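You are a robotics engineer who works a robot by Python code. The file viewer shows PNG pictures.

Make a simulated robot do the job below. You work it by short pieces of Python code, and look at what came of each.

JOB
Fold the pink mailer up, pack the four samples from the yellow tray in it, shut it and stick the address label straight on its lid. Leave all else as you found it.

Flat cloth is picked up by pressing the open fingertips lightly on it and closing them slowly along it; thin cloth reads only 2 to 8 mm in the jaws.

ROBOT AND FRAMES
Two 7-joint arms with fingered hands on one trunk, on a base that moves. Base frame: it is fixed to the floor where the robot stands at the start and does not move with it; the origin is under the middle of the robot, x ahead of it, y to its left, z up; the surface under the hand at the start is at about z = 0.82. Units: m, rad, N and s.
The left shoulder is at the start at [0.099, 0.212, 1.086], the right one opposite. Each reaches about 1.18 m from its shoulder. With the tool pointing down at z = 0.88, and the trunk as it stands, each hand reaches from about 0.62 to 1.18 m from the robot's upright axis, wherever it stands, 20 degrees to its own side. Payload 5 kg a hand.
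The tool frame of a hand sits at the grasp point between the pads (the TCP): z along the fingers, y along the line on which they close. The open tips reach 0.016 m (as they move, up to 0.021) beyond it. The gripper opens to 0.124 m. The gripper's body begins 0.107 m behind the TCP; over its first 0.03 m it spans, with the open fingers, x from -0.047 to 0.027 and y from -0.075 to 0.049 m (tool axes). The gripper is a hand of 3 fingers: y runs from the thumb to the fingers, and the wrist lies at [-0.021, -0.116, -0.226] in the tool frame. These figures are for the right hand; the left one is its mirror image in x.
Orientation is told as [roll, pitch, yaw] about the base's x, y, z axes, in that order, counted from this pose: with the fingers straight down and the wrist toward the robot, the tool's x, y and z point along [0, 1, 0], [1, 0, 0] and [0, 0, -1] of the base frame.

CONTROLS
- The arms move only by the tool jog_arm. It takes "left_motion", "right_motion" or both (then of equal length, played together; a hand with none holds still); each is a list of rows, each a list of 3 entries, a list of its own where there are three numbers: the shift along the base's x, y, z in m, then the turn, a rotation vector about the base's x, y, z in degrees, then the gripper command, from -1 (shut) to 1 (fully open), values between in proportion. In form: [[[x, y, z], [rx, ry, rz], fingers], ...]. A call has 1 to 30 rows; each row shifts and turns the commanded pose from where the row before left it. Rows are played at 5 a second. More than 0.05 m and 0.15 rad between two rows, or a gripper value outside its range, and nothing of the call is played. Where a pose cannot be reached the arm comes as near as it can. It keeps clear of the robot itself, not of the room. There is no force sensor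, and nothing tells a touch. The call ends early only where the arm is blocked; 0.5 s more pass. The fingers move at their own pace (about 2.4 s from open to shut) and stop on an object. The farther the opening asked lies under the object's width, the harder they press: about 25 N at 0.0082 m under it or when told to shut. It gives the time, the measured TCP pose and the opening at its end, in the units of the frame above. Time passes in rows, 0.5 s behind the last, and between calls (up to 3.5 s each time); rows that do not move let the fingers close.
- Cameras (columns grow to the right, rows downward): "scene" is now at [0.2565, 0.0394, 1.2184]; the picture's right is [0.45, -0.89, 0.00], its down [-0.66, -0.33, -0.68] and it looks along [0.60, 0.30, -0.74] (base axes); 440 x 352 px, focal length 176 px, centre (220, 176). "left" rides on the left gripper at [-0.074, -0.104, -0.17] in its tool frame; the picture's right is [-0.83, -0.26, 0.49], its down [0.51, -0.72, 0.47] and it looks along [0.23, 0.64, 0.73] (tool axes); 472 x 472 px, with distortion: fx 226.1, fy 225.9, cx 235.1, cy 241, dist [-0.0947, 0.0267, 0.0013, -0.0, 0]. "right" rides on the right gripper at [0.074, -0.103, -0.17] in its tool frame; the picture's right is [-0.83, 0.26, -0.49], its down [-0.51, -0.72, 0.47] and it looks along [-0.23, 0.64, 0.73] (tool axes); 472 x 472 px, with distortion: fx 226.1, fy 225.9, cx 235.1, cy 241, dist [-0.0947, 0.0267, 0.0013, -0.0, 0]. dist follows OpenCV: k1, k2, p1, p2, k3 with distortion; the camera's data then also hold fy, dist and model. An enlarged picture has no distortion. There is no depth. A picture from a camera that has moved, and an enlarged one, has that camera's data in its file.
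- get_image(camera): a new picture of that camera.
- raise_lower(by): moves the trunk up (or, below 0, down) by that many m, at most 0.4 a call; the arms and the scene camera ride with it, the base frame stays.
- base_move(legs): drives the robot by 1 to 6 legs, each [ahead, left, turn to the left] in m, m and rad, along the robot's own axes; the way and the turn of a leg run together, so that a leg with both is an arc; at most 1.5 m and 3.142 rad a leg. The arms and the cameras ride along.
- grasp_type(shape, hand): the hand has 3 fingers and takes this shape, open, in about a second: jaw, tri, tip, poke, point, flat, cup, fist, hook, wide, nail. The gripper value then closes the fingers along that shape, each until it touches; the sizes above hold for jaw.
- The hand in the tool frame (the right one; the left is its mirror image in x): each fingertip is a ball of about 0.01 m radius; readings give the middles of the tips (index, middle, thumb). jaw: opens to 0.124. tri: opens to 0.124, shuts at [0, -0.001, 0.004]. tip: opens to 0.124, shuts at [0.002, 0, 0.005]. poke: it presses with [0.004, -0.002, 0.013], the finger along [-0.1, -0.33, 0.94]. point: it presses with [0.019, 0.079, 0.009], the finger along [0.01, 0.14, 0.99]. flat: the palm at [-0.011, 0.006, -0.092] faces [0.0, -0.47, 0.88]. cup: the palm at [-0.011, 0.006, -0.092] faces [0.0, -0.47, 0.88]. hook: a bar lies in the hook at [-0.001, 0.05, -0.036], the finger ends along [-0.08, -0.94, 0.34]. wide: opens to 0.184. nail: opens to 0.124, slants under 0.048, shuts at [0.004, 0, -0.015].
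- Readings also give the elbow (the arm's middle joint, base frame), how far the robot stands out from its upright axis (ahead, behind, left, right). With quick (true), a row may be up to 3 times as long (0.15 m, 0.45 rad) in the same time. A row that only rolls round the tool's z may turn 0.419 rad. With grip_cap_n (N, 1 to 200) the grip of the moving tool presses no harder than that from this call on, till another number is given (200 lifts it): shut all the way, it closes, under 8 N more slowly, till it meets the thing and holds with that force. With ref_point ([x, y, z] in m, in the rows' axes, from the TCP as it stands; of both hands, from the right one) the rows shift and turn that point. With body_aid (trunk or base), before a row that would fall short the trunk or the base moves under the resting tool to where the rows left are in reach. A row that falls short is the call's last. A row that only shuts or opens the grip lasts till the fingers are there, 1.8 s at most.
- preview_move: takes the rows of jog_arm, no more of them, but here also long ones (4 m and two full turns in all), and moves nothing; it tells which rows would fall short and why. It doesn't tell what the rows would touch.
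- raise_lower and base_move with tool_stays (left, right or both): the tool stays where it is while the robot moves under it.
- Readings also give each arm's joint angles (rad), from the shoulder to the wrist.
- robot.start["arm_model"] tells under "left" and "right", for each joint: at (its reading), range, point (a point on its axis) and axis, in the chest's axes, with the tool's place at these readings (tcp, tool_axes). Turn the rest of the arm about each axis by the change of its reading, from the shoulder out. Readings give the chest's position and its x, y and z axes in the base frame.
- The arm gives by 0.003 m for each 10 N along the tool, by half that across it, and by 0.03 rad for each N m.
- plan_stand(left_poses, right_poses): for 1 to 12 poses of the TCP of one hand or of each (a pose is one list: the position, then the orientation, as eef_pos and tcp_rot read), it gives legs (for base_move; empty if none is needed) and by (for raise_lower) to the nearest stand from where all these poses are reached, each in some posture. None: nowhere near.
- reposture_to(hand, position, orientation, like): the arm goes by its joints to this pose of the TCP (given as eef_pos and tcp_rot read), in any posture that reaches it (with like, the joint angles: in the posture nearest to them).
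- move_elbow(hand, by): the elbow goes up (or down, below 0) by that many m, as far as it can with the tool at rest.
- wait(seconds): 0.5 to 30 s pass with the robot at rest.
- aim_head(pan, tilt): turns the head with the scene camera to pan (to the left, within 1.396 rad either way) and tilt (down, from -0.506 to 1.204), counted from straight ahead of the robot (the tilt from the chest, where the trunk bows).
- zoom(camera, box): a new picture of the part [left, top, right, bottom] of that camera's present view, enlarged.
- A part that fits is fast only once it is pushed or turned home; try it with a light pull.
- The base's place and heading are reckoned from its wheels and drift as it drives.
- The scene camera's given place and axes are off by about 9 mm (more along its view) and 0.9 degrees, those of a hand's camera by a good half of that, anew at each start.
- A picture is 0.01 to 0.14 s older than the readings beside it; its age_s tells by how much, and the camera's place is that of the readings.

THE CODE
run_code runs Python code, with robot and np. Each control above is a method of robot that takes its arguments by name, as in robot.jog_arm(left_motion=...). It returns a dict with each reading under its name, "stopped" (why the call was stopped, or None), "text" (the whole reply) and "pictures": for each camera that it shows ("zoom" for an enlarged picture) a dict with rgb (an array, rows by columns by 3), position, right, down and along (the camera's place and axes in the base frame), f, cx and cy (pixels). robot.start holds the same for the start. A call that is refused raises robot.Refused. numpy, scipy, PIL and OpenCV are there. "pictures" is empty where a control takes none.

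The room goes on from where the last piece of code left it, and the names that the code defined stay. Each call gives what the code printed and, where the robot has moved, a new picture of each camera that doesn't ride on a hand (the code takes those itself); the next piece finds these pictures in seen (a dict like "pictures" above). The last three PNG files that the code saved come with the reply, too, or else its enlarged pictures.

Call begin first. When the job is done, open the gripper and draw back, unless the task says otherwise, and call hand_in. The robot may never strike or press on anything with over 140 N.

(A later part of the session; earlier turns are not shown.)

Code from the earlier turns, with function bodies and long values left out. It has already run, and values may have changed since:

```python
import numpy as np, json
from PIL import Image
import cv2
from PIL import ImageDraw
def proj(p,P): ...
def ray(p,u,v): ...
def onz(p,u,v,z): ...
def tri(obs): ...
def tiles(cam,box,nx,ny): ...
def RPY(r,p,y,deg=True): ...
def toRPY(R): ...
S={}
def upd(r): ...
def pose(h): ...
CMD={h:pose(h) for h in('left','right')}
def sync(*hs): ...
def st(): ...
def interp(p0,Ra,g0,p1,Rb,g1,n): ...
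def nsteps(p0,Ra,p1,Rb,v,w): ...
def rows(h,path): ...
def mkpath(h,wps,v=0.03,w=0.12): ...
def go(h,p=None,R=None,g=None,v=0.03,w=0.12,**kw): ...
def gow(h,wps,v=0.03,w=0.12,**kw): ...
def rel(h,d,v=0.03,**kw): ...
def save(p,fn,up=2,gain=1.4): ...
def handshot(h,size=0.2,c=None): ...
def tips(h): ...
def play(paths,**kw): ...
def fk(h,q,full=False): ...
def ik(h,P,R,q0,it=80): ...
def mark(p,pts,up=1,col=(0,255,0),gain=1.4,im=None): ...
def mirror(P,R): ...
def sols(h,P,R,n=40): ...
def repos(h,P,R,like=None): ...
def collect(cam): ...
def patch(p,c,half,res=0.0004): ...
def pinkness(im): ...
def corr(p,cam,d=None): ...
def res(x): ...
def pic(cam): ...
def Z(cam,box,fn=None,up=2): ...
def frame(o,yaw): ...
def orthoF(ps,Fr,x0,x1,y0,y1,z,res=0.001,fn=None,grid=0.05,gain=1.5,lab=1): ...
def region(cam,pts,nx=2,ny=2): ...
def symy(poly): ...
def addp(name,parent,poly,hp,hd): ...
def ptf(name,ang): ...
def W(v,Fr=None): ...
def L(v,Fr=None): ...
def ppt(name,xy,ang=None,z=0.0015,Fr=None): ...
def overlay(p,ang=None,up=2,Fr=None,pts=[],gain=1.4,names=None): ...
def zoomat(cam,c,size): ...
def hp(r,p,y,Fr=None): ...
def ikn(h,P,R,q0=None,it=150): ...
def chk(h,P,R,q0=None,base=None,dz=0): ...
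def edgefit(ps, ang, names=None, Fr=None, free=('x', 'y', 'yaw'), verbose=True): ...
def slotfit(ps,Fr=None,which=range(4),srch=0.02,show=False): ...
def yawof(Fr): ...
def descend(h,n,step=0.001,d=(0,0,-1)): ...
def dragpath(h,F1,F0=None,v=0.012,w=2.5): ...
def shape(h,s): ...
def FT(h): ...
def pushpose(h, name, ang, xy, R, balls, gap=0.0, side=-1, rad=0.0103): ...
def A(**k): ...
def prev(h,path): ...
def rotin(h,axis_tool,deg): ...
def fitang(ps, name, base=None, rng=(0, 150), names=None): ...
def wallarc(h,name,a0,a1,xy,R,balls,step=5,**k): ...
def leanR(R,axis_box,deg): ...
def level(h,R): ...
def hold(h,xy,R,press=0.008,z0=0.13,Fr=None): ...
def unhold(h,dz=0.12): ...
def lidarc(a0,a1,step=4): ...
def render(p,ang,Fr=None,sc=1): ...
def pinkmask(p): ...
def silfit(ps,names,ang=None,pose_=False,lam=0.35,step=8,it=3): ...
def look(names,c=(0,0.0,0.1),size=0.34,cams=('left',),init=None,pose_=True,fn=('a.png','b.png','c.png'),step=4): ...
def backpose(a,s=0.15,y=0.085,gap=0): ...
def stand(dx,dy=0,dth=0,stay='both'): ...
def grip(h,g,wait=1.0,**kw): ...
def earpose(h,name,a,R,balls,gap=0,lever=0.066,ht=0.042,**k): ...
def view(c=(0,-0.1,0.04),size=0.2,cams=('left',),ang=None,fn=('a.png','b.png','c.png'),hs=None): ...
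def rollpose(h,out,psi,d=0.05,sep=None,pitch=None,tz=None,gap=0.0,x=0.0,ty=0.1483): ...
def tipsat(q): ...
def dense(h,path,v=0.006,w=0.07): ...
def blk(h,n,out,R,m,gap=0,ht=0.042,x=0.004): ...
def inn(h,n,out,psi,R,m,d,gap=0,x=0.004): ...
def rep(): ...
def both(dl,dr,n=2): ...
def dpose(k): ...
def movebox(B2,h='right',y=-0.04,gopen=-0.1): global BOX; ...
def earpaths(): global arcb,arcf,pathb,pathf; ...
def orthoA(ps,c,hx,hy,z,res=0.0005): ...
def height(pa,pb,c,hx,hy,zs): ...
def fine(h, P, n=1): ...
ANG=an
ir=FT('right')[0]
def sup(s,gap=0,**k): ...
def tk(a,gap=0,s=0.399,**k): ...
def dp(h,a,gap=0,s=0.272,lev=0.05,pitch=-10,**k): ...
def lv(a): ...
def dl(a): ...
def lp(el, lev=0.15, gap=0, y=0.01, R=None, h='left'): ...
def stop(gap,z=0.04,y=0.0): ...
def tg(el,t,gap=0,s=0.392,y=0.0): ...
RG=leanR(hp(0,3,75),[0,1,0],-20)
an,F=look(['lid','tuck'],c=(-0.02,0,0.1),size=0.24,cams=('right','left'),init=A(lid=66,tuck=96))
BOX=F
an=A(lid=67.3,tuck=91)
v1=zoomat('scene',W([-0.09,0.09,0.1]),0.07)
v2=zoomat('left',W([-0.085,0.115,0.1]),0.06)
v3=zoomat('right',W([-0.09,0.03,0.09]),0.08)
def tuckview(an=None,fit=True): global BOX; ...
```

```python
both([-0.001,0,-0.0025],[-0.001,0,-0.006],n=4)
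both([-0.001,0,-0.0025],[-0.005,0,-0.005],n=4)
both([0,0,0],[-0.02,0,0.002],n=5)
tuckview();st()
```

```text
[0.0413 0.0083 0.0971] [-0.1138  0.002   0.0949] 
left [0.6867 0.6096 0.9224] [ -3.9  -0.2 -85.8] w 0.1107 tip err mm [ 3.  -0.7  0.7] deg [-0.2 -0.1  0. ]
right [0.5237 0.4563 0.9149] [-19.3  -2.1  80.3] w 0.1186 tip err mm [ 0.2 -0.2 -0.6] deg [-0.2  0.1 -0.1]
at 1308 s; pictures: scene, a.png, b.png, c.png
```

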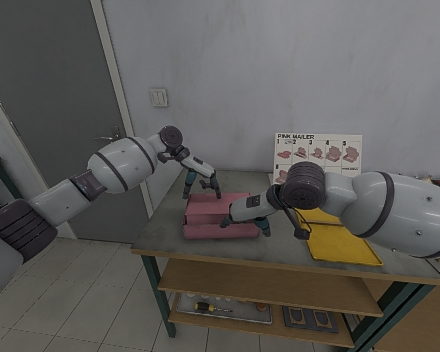

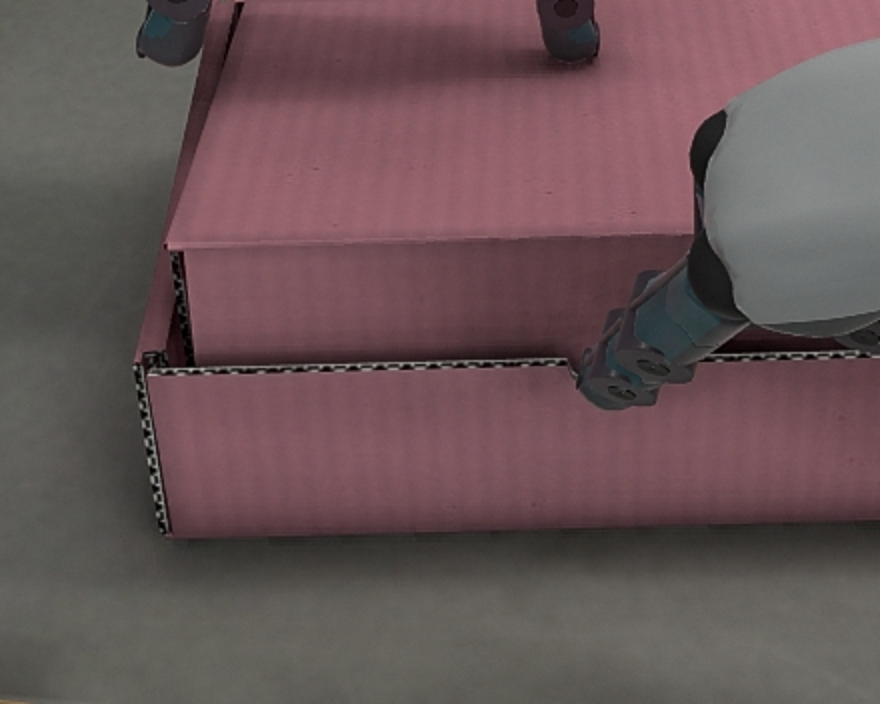

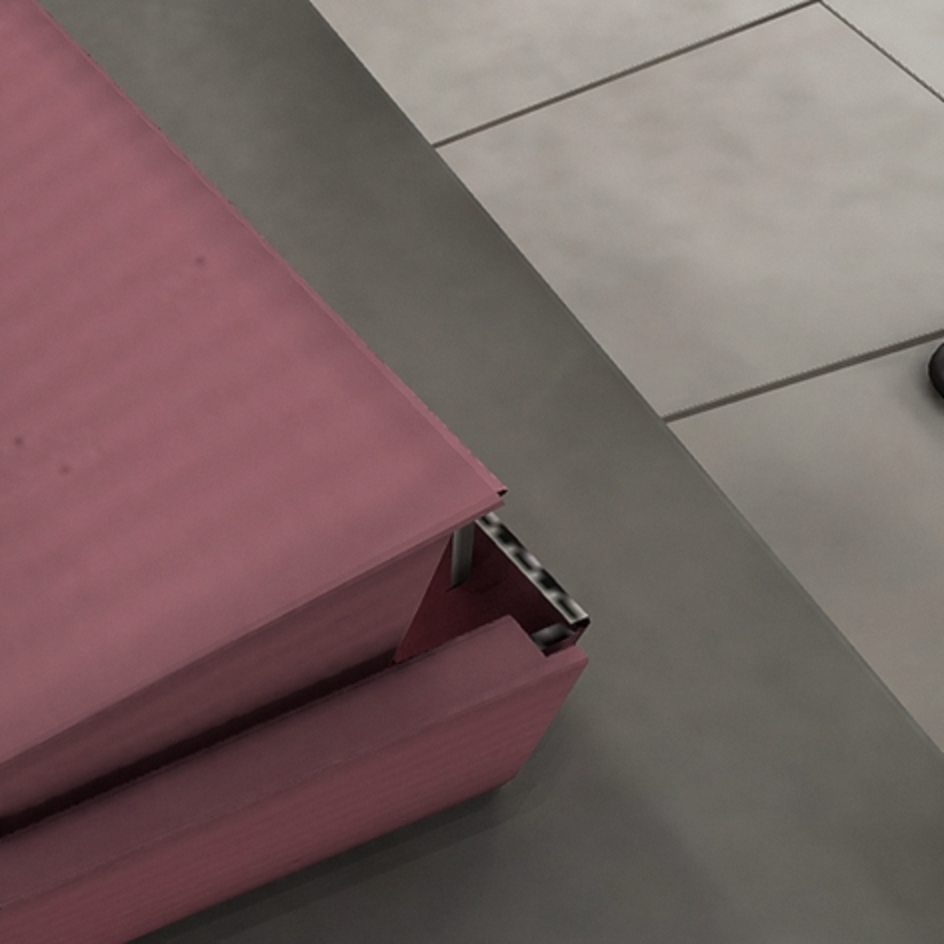

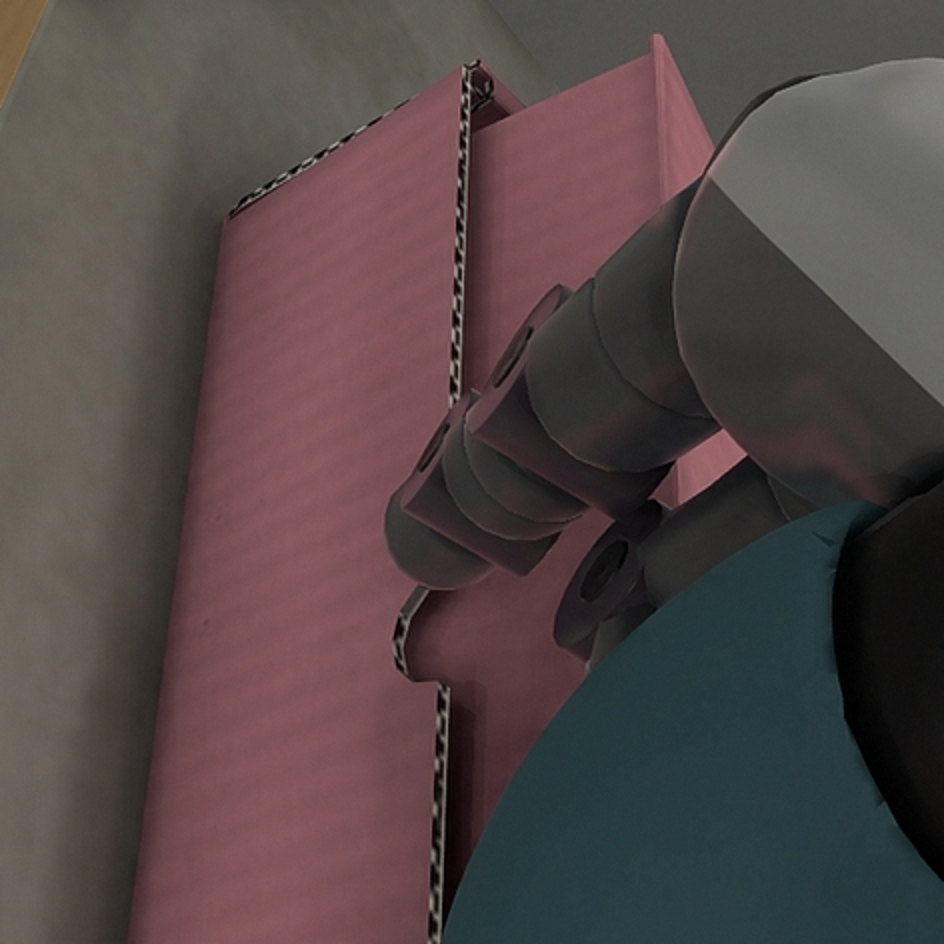

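```python
an,F=look(['lid'],c=(-0.02,0,0.08),size=0.24,cams=('right','left'),init=A(lid=78,tuck=92));print(F[0],yawof(F))
BOX=F;ANG.update(lid=an['lid'],tuck=92)
el0=92-an['lid']
RPn=leanR(hp(0,5,80),[0,1,0],-5)
q=lp(el0,0.16,0.015,y=0.0,R=RPn,h='right')
gow('right',[(CMD['right'][0]+BOX[1]@np.array([-0.005,0,0.05]),),(q[0]+[0,0,0.01],RPn),q],v=0.02)
go('right',*lp(el0,0.16,0.001,y=0.0,R=RPn,h='right'),v=0.005)
play({'right':[lp(e,0.16,0,y=0.0,R=RPn,h='right') for e in np.linspace(el0,-1.5,14)]})
gow('left',[(CMD['left'][0]+[0,0,0.03],),(W([-0.02,0.22,0.14]),hp(0,0,-70))],v=0.025)
st();print(L(np.array(tips('right'))))
an,F=look(['lid'],c=(-0.0,0,0.05),size=0.22,cams=('right','left'),init=A(lid=92,tuck=86));print(F[0],yawof(F))
```

```text
{'lid': 79.5} (array([0.6538, 0.5396, 0.8205]), np.float64(4.8))
[0.6538 0.5396 0.8205] 4.8
left [0.6173 0.7569 0.9604] [  0.2   0.3 -65.3] w 0.1121 tip err mm [ 1.8 -0.2 -0.1] deg [ 0.3 -0.  -0.1]
right [0.5824 0.4647 0.9106] [-4.9  3.8 84.2] w 0.1104 tip err mm [ 0.6 -0.7 -0.3] deg [ 0.3 -0.  -0.2]
[[-0.0655 -0.0084  0.0806]
 [-0.0694 -0.0703  0.1487]
 [-0.0913 -0.1391  0.0932]]
{'lid': 89.5} (array([0.6559, 0.5387, 0.8205]), np.float64(4.4))
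[0.6559 0.5387 0.8205] 4.3999999999999995
at 1322 s; pictures: scene, a.png, b.png, c.png
```

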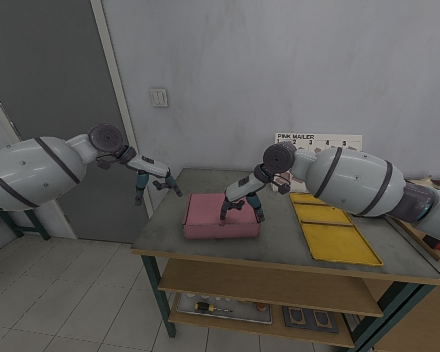

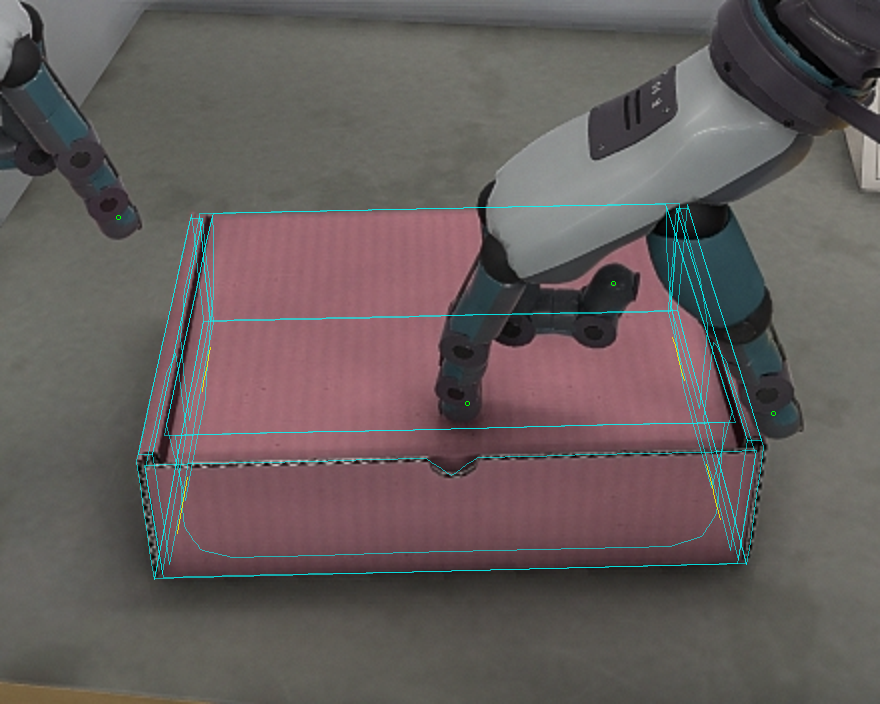

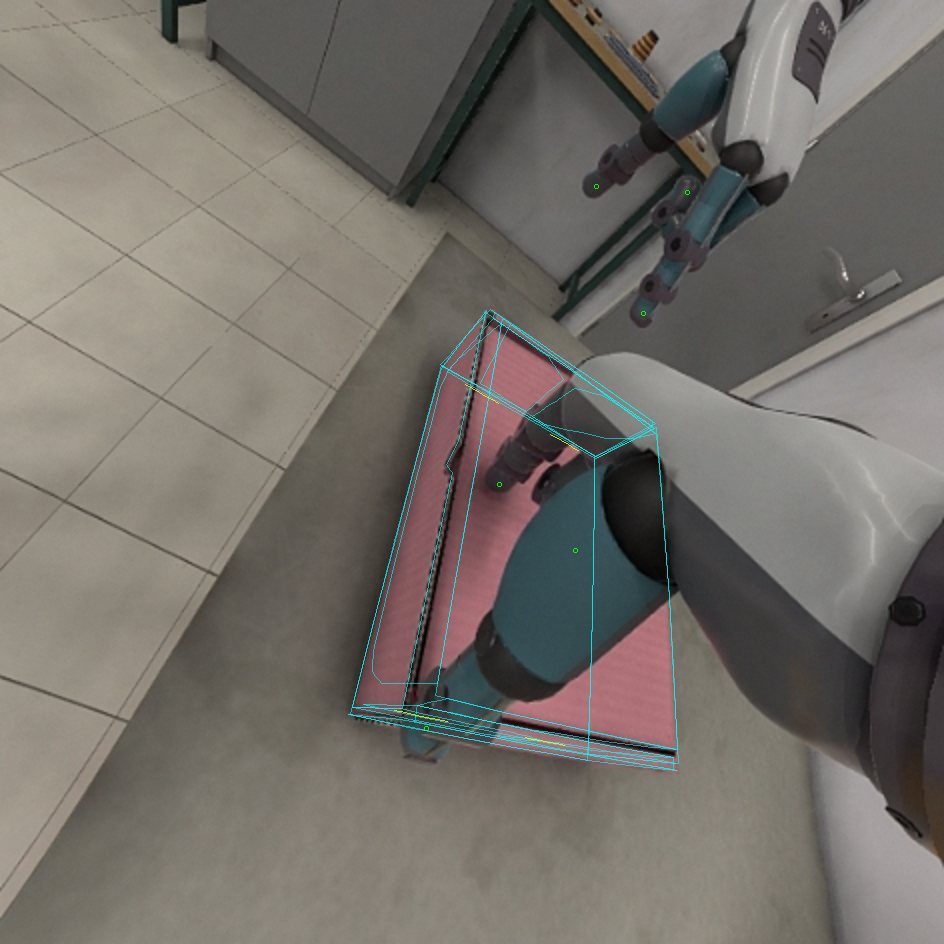

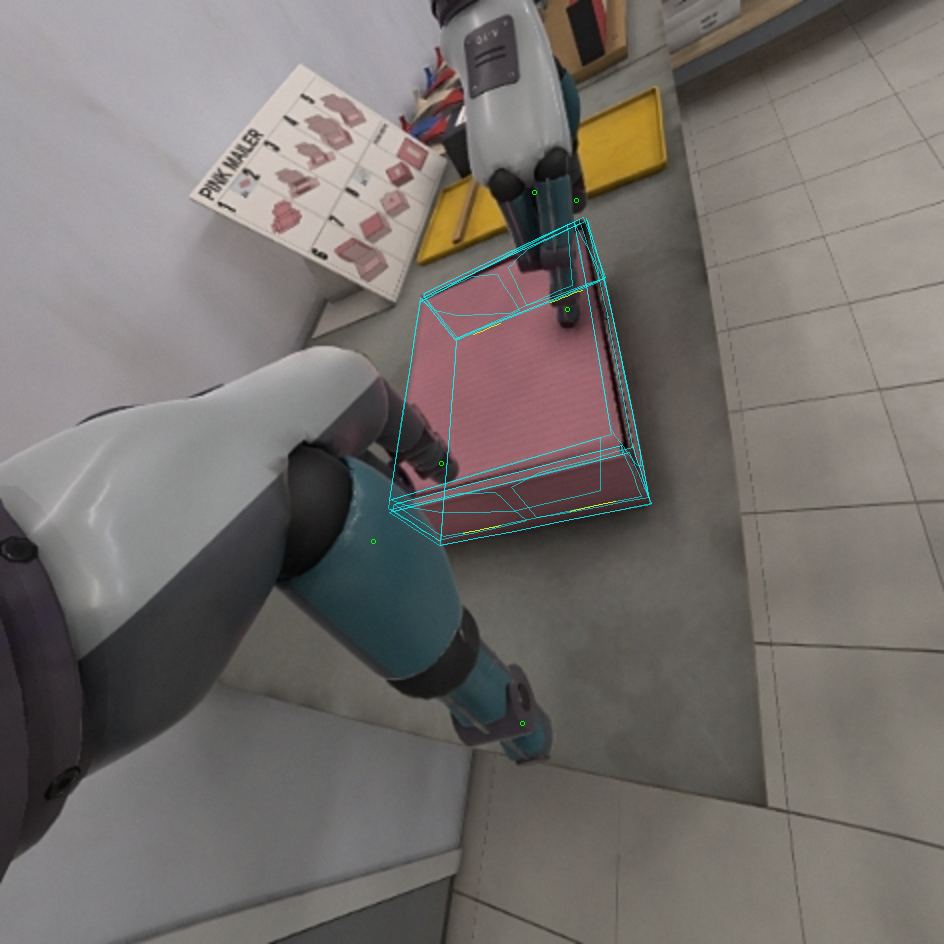

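```python
BOX=F;ANG.update(lid=94,tuck=86)
rel('right',[0,0,-0.0015],v=0.001)
st();print(L(np.array(tips('right'))))
upd(robot.wait(seconds=30));upd(robot.wait(seconds=30))
st();print(L(np.array(tips('right'))))
rel('right',[0,0,0.02],v=0.002)
gow('right',[(W([-0.10,-0.16,0.16]),hp(0,0,60))],v=0.025)
upd(robot.wait(seconds=3))
v1=zoomat('scene',W([0,0,0.05]),0.19);v2=zoomat('left',W([-0.03,0.06,0.06]),0.13);v3=zoomat('right',W([-0.05,-0.03,0.06]),0.16)
for v,f in zip((v1,v2,v3),('a.png','b.png','c.png')): save(v,f)
```

```text
left [0.6176 0.7567 0.9607] [  0.1   0.3 -65.4] w 0.1121 tip err mm [ 2.1 -0.4  0.2] deg [ 0.3  0.1 -0.2]
right [0.5825 0.4652 0.9105] [-4.9  3.6 84.1] w 0.1103 tip err mm [ 0.7 -0.2  1.1] deg [ 0.5  0.  -0.3]
[[-0.0681 -0.0087  0.0808]
 [-0.0707 -0.0695  0.1485]
 [-0.0923 -0.1383  0.0929]]
left [0.6176 0.757  0.9606] [  0.1   0.3 -65.4] w 0.1121 tip err mm [ 2.1 -0.1  0.1] deg [ 0.3  0.1 -0.2]
right [0.5819 0.4661 0.9116] [-4.9  3.6 84. ] w 0.1087 tip err mm [0.1 0.7 2.2] deg [ 0.5 -0.  -0.4]
[[-0.0692 -0.0065  0.0824]
 [-0.0713 -0.0685  0.1497]
 [-0.093  -0.1373  0.094 ]]
at 1394 s; pictures: scene, a.png, b.png, c.png
```

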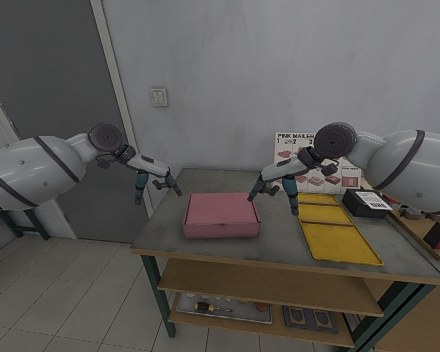

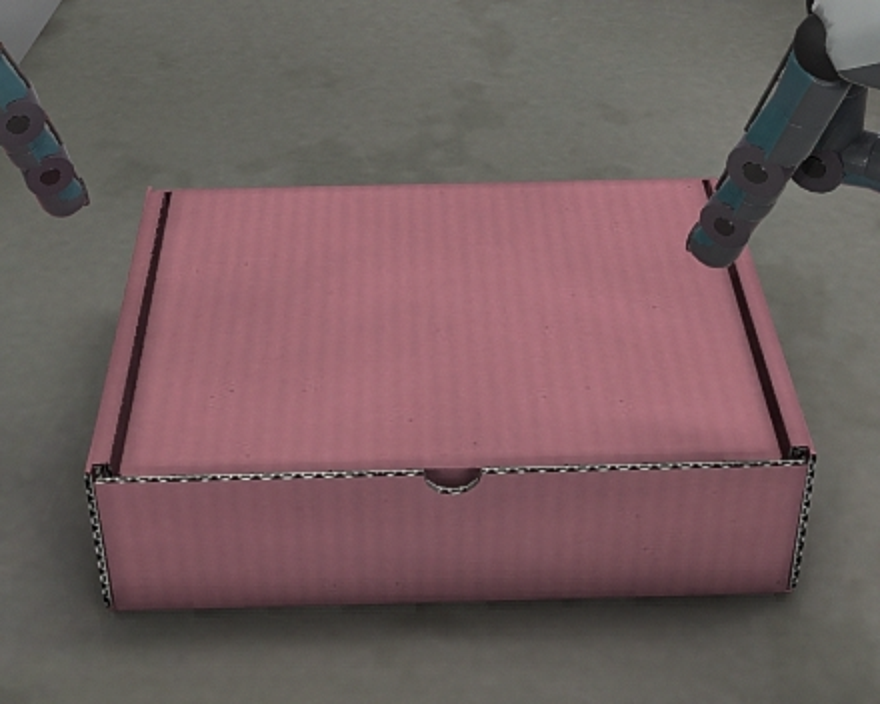

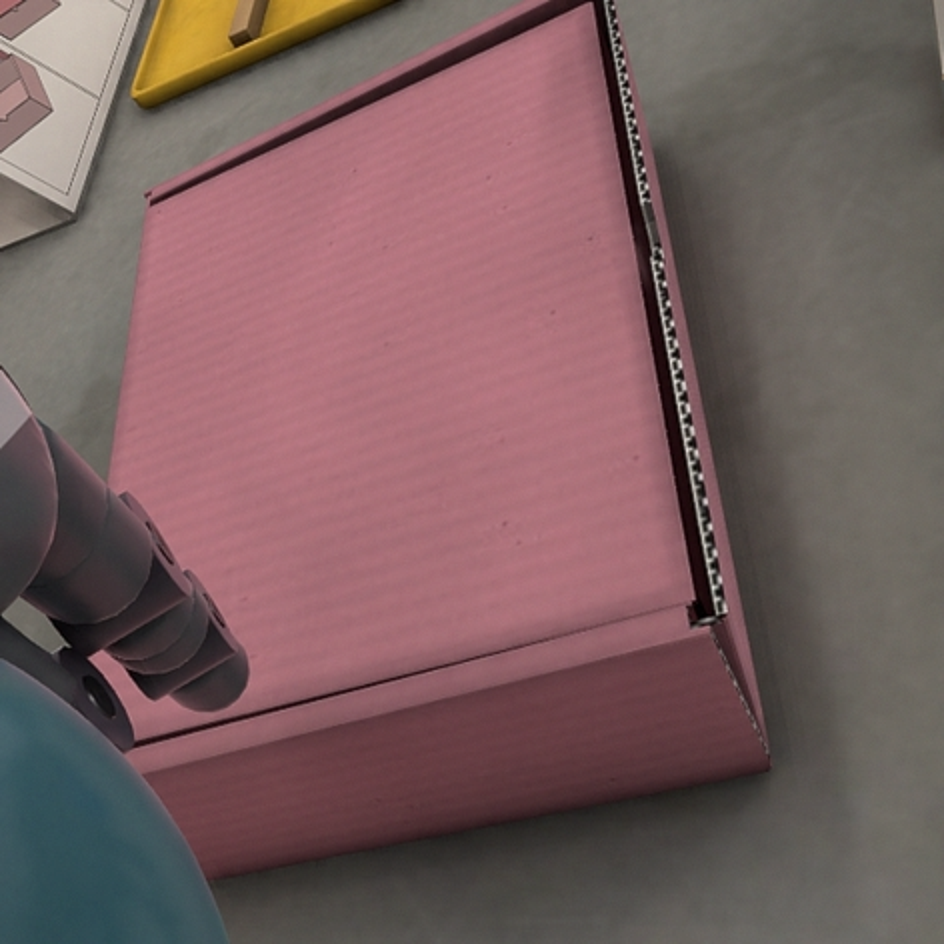

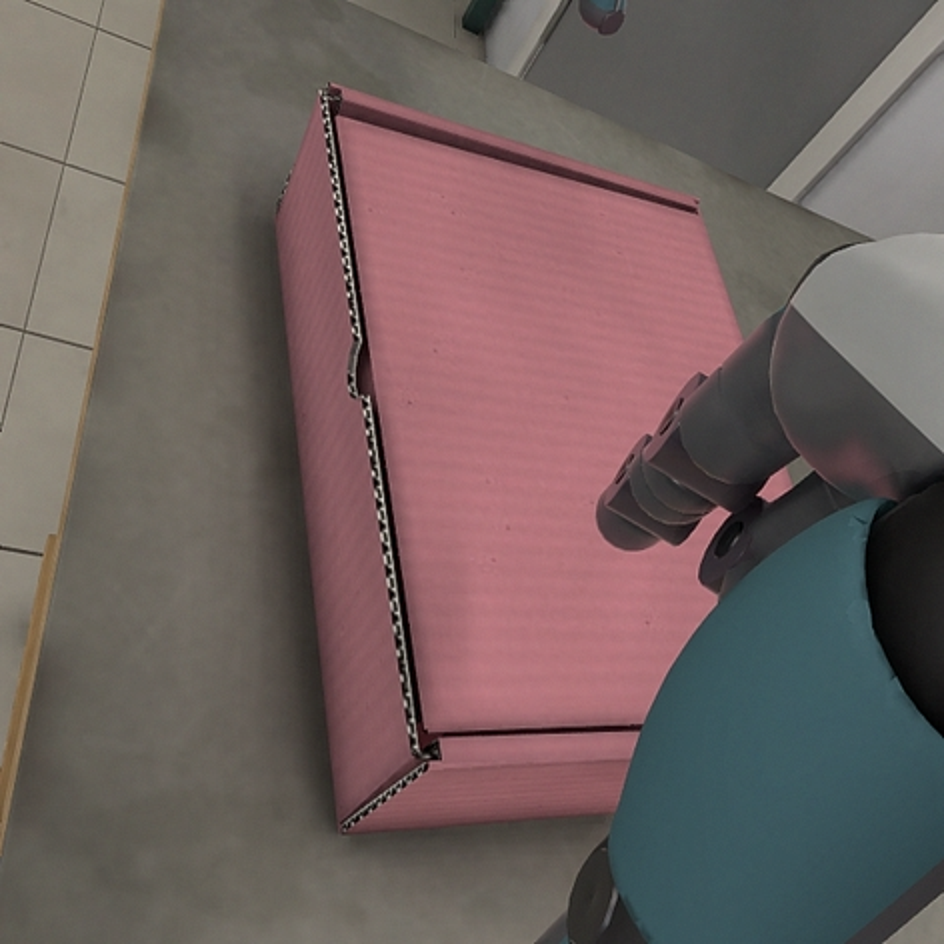

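```python
gow('right',[(W([-0.13,-0.26,0.24]),hp(0,0,35))],v=0.03)
gow('left',[(W([-0.10,0.24,0.24]),hp(0,0,-40))],v=0.03)
shape('right','jaw');shape('left','jaw')
st();print(S['robot x, y, heading'])
stand(0.0,-0.28,0,stay=None)
st()
```

```text
left [0.5424 0.7702 1.0574] [  0.1   0.1 -35.8] w 0.1165 jaw err mm [ 4.6 -0.2 -3.1] deg [ 0.1 -0.  -0.2]
right [0.5464 0.27   1.0587] [ 0.2 -0.1 39.5] w 0.1183 jaw err mm [ 0.2  0.5 -1.8] deg [0.2 0.1 0.1]
[-0.1349, 0.5064, 0.012]
[-0.1353, 0.2292, 0.007] None
left [0.546  0.4908 1.0591] [  0.3  -0.1 -35.9] w 0.1182 jaw err mm [0. 0. 0.] deg [0. 0. 0.]
right [ 0.5499 -0.0096  1.0562] [ 0.  -0.1 39.2] w 0.1183 jaw err mm [0. 0. 0.] deg [0. 0. 0.]
at 1404 s; pictures: scene
```

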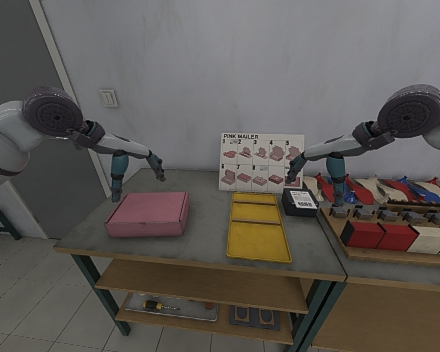

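```python
go('right',np.array([0.60,-0.16,1.08]),RPY(0,0,15))
save(zoomat('scene',[0.90,0.07,0.98],0.25),'a.png')
save(zoomat('right',[0.89,-0.04,0.90],0.14),'b.png')
save(zoomat('right',[0.72,-0.08,0.88],0.11),'c.png')
```

```text
at 1410 s; pictures: scene, a.png, b.png, c.png
```

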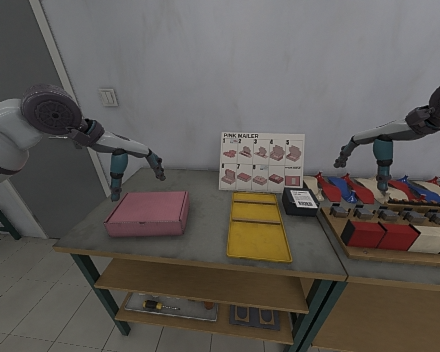

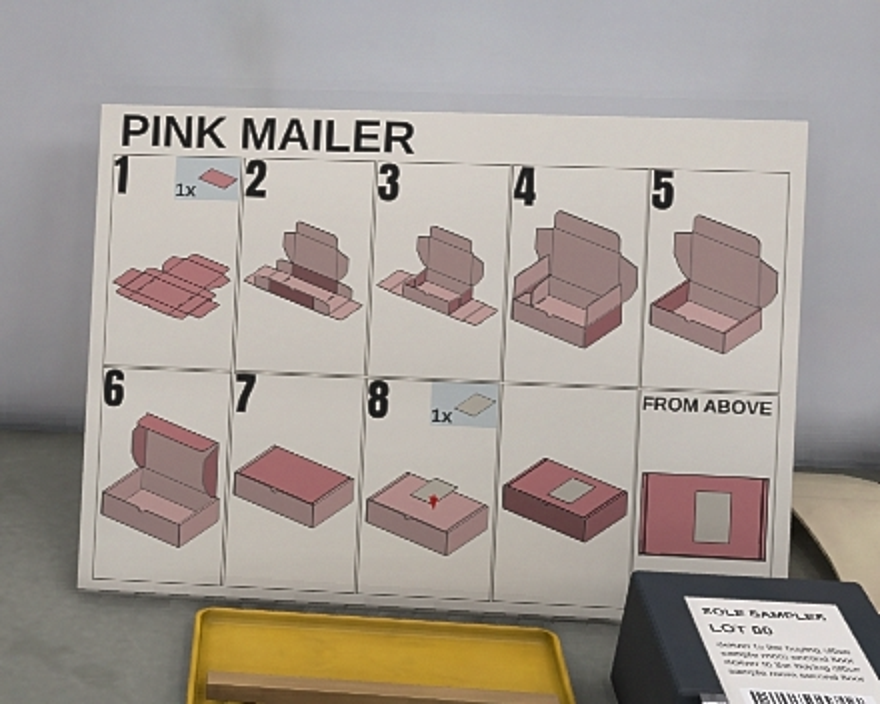

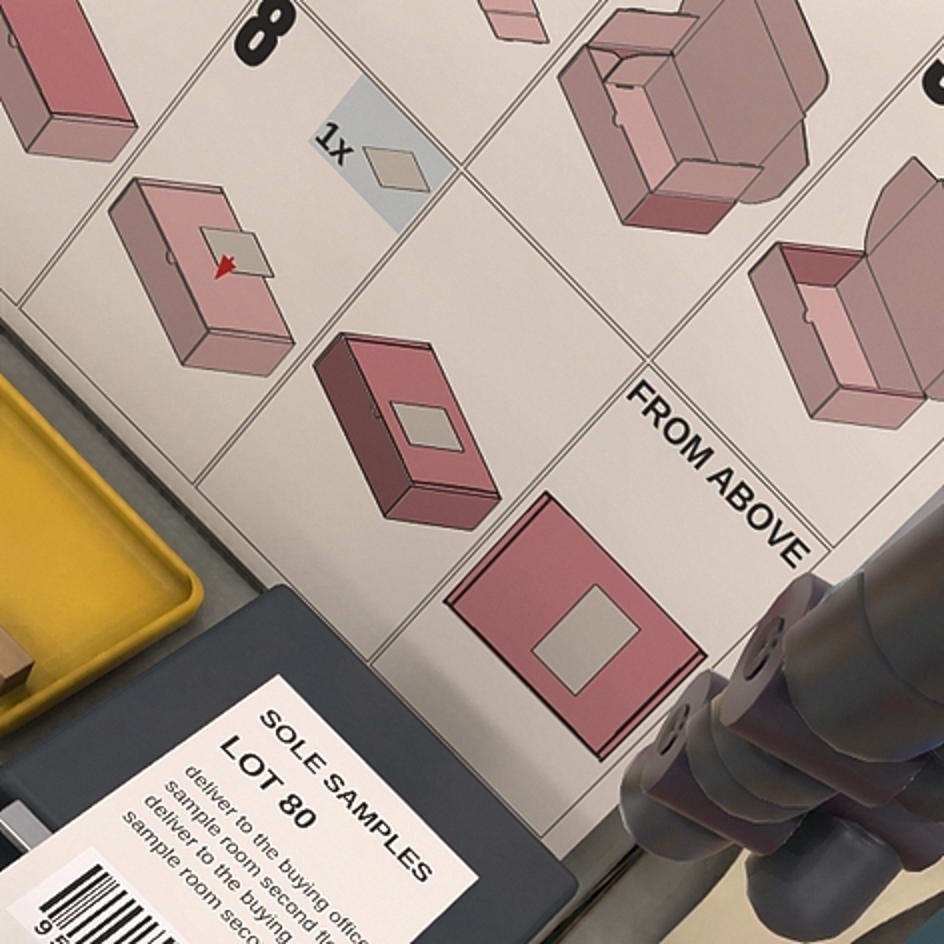

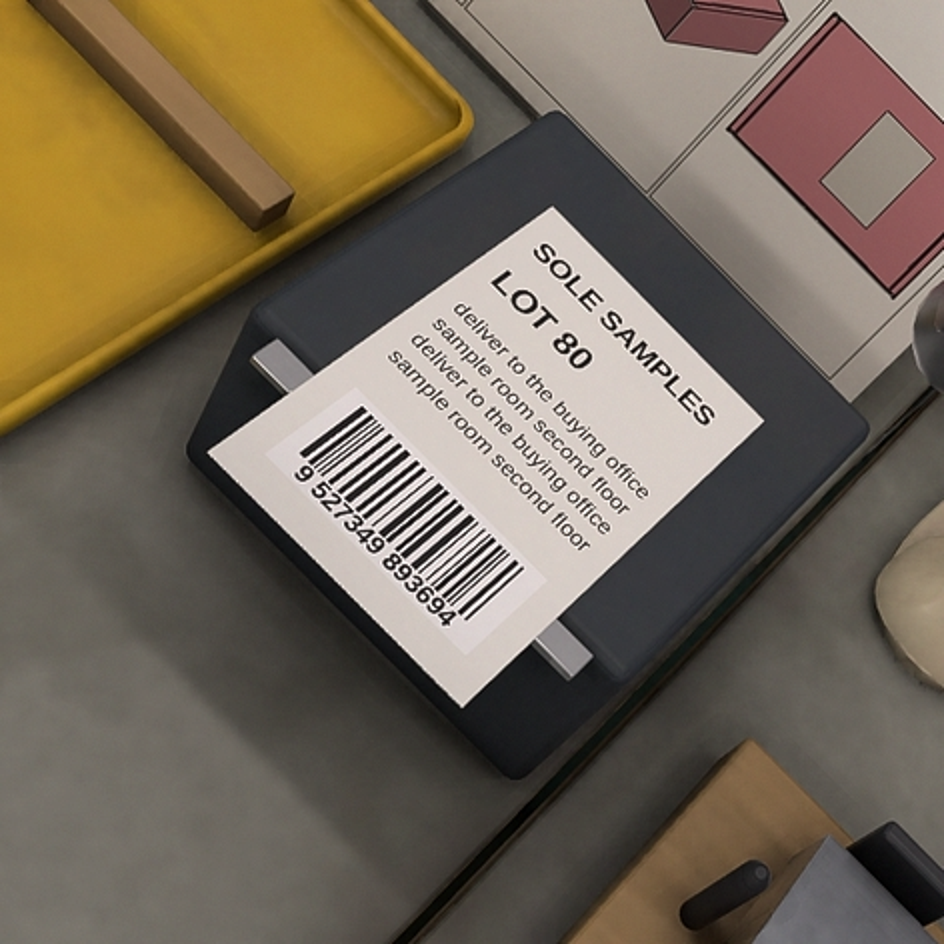

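```python
Hm=cv2.getPerspectiveTransform(np.float32([(547,492),(706,656),(601,760),(444,602)]),np.float32([(0.096,0.1395),(0.096,-0.1395),(-0.096,-0.1395),(-0.096,0.1395)]))
lc=cv2.perspectiveTransform(np.float32([[(597,584),(641,629),(577,695),(533,651)]]),Hm)[0];print(lc,lc.mean(0))
zr=zoomat('right',[0.72,-0.08,0.89],0.10);zs=zoomat('scene',[0.72,-0.08,0.89],0.10);zl=zoomat('left',[0.72,-0.08,0.89],0.10)
def labelquad(p,seed,thr=None):
    im=p['rgb'].astype(int);g=im.min(2).astype(np.uint8);u,v=proj(p,np.array(seed)).astype(int)
    t=thr or 0.72*np.percentile(g[v-25:v+25,u-25:u+25],85)
    m=cv2.morphologyEx((g>t).astype(np.uint8),cv2.MORPH_OPEN,np.ones((3,3)))
    cs,_=cv2.findContours(m,cv2.RETR_EXTERNAL,cv2.CHAIN_APPROX_NONE)
    c=max(cs,key=lambda c:cv2.pointPolygonTest(c,(float(u),float(v)),True))
    hull=cv2.convexHull(c)
    for e in np.arange(0.01,0.1,0.005):
        a=cv2.approxPolyDP(hull,e*cv2.arcLength(hull,True),True)
        if len(a)<=4: break
    return a[:,0].astype(float)+0.5
for p,f in((zr,'a.png'),(zs,'b.png'),(zl,'c.png')):
    q=labelquad(p,[0.72,-0.08,0.898]);print(q)
    im=Image.fromarray(p['rgb']);d=ImageDraw.Draw(im);d.polygon([tuple(x) for x in q],outline=(255,0,0));im.save(f)
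```

```text
[[ 0.0605  0.0187]
 [ 0.0607 -0.0588]
 [-0.058  -0.0598]
 [-0.0585  0.0179]] [ 0.0012 -0.0205]
[[273.5 103.5]
 [384.5 219.5]
 [221.5 370.5]
 [ 87.5 233.5]]
[[148.5 122.5]
 [253.5 127.5]
 [308.5 226.5]
 [189.5 219.5]]
[[377.5 154.5]
 [300.5 269.5]
 [ 84.5 296.5]
 [155.5 195.5]]
at 1413 s; pictures: a.png, b.png, c.png
```

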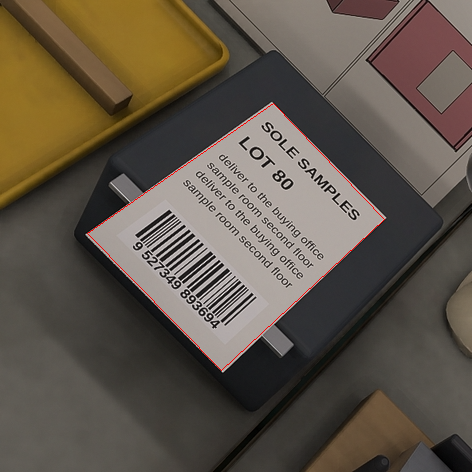

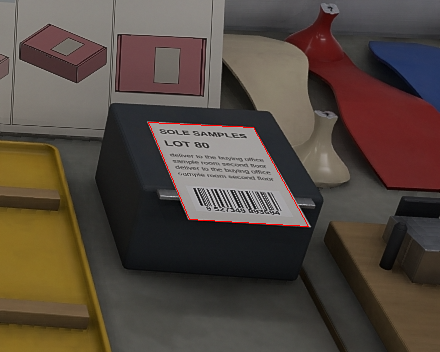

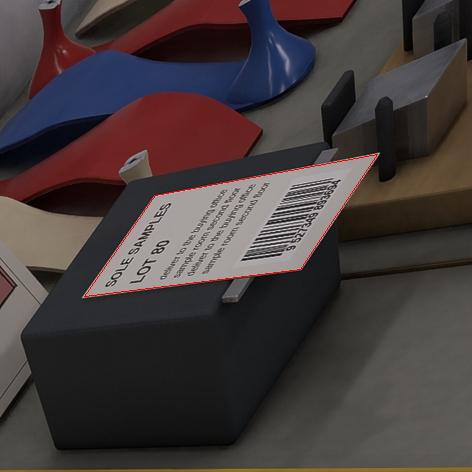

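```python
cr=[(273.5,103),(385,219.5),(221.5,371),(87,233.5)];cs=[(148.5,122),(253.5,127),(309,226.5),(189.5,220)];cl=[(83.5,297),(155.5,195),(378.5,154),(300.5,269.5)]
LC=[]
for a,b,c in zip(cr,cs,cl):
    X,e=tri([(zr,*a),(zs,*b),(zl,*c)]);LC.append(X);print(X,np.round(e,4))
LC=np.array(LC);print(np.linalg.norm(LC-np.roll(LC,1,0),axis=1))
d=(LC[0]+LC[1]-LC[2]-LC[3])/2;print(np.degrees(np.arctan2(d[1],d[0])),LC.mean(0))
for uv in [(110,184),(122,175),(282,357),(293,345)]: print(onz(zr,*uv,LC[:,2].mean()-0.001))
LAB=frame((LC[2]+LC[3])/2,np.degrees(np.arctan2(d[1],d[0])))
for pit in(-50,-60,-70):
    R=hp(0,pit,0,LAB);P=W([0.008,0,0],LAB)
    print(pit,prev('right',mkpath('right',[(P+[-0.07,0,0.06],R),(P,R)])), P+R@np.array([-0.021,-0.116,-0.226]),P+R@np.array([0.074,-0.103,-0.17]))
```

```text
[ 0.7816 -0.0459  0.8977] [0.0005 0.0011 0.001 ]
[ 0.7761 -0.1207  0.8982] [0.001  0.0005 0.0014]
[ 0.6632 -0.1127  0.8977] [0.0007 0.0009 0.0015]
[ 0.6683 -0.0381  0.8973] [0.0008 0.0017 0.0014]
[0.1135 0.075  0.1131 0.0747]
-4.012557775341168 [ 0.7223 -0.0794  0.8977]
[ 0.6919 -0.0276  0.8967]
[ 0.6988 -0.0277  0.8967]
[ 0.6856 -0.1267  0.8967]
[ 0.6932 -0.1269  0.8967]
-50 every row is in reach [ 0.4252 -0.0796  0.9539] [0.483  0.0116 0.9279]
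-60 every row is in reach [ 0.4192 -0.0791  0.91  ] [0.4807 0.0118 0.8933]
-70 every row is in reach [ 0.4209 -0.0793  0.8658] [0.4844 0.0115 0.8588]
at 1415 s; pictures: scene
```

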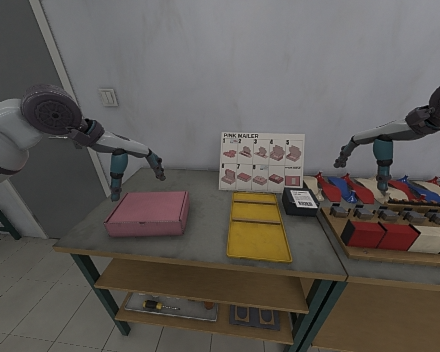

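```python
RLb=hp(0,-62,0,LAB);PLb=W([0.0106,0.002,0.0021],LAB)
gow('right',[(PLb+LAB[1]@np.array([-0.09,0,0.08]),RLb,-0.5)],v=0.025,w=0.1)
gow('right',[(PLb+LAB[1]@np.array([-0.04,0,0.0]),)],v=0.015);upd(robot.wait(seconds=0.5))
st();print(L(np.array(tips('right')),LAB),S.get('right_elbow'))
save(pic('scene'),'a.png')
for cam,f in(('right','b.png'),('left','c.png')):
    p=zoomat(cam,[0.66,-0.08,0.89],0.10 if cam=='right' else 0.16)
    im=save(p,f);d=ImageDraw.Draw(im)
    for X in list(LC)+list(tips('right')):
        u,v=proj(p,X)*2;d.ellipse([u-3,v-3,u+3,v+3],outline=(0,255,0))
    im.save(f)
```

```text
left [0.5461 0.4904 1.0583] [  0.3  -0.2 -35.9] w 0.1182 jaw err mm [ 0.1 -0.4 -0.8] deg [-0. -0.  0.]
right [ 0.6356 -0.0706  0.9015] [  0.2 -61.8  -4.4] w 0.0297 jaw err mm [-1.   0.7  1.9] deg [ 0.1  0.2 -0.2]
[[-0.0145  0.0101  0.0236]
 [-0.0143 -0.0132  0.0238]
 [-0.0403  0.0027 -0.0225]] [0.124, -0.4115, 1.0268]
at 1424 s; pictures: scene, a.png, b.png, c.png
```

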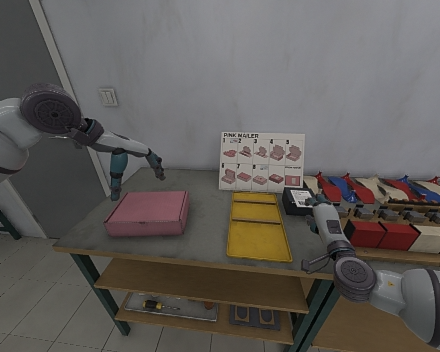

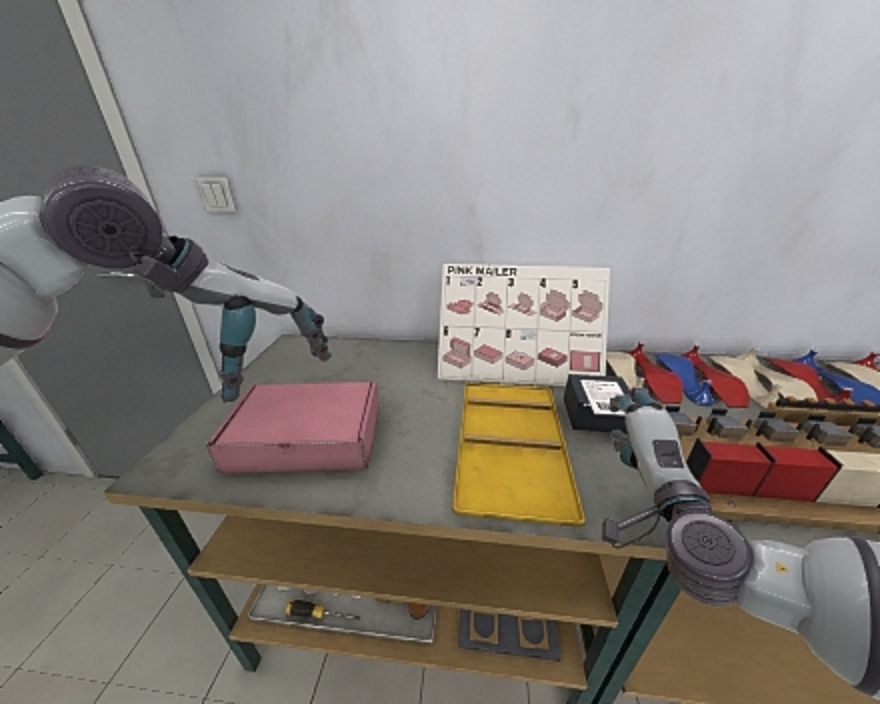

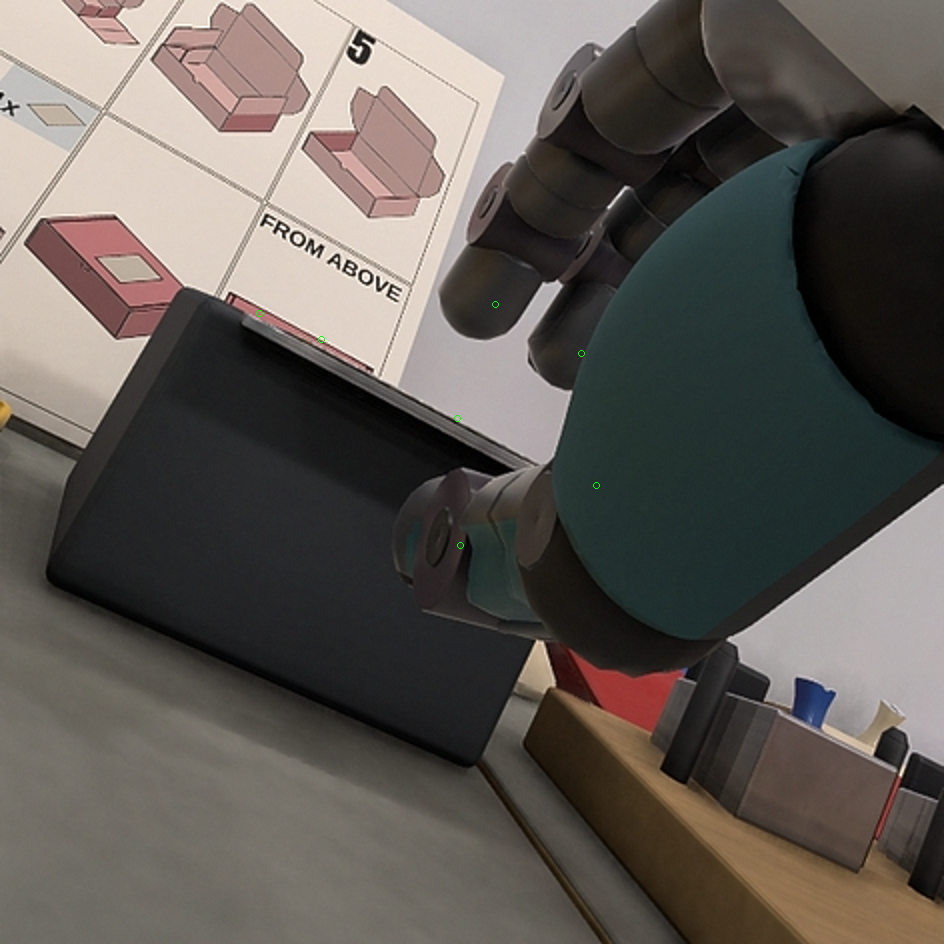

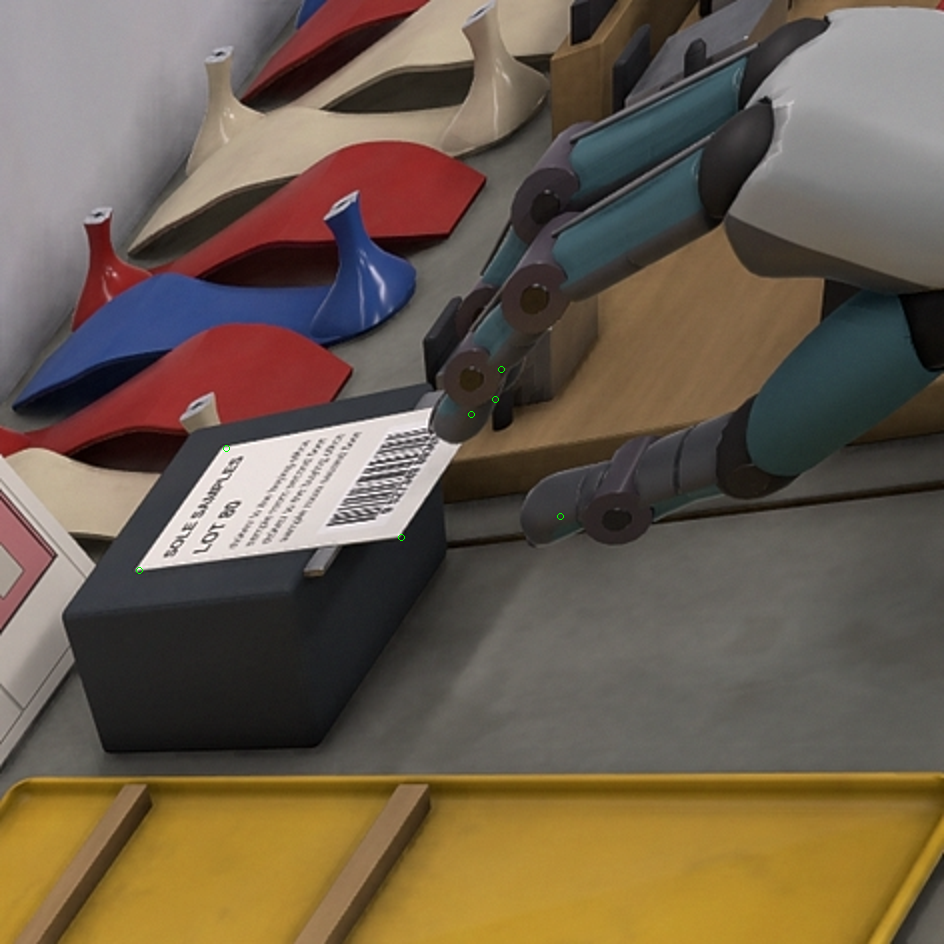

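```python
PLb=W([0.0098,0.002,0.0015],LAB)
go('right',PLb,v=0.008);upd(robot.wait(seconds=0.5));print(L(np.array(tips('right')),LAB))
for g in(-0.7,-0.85): grip('right',g,0,grip_cap_n=10)
print(L(np.array(tips('right')),LAB))
grip('right',-1,0.5,grip_cap_n=10)
st();print(L(np.array(tips('right')),LAB))
def labview(c,s=(0.12,0.10,0.12)):
    vs=[zoomat(cam,c,k) for cam,k in zip(('scene','right','left'),s)]
    for p,f in zip(vs,('a.png','b.png','c.png')): save(p,f)
    return vs
vs=labview([0.70,-0.08,0.89])
```

```text
[[ 0.0259  0.0111  0.0221]
 [ 0.026  -0.0122  0.0223]
 [ 0.      0.0038 -0.024 ]]
[[ 0.0212  0.0117  0.0119]
 [ 0.0206 -0.0119  0.0119]
 [ 0.0058  0.0038 -0.0134]]
left [0.546  0.4905 1.0583] [  0.3  -0.2 -35.9] w 0.1182 jaw err mm [ 0.  -0.3 -0.8] deg [-0. -0.  0.]
right [ 0.6749 -0.0723  0.9015] [  0.2 -62.   -4.3] w 0.0009 jaw err mm [-0.8  1.8  2.5] deg [ 0.1  0.  -0.1]
[[ 0.0175  0.0122  0.0104]
 [ 0.0174 -0.0118  0.0109]
 [ 0.0072  0.0045 -0.0063]]
at 1434 s; pictures: scene, a.png, b.png, c.png
```

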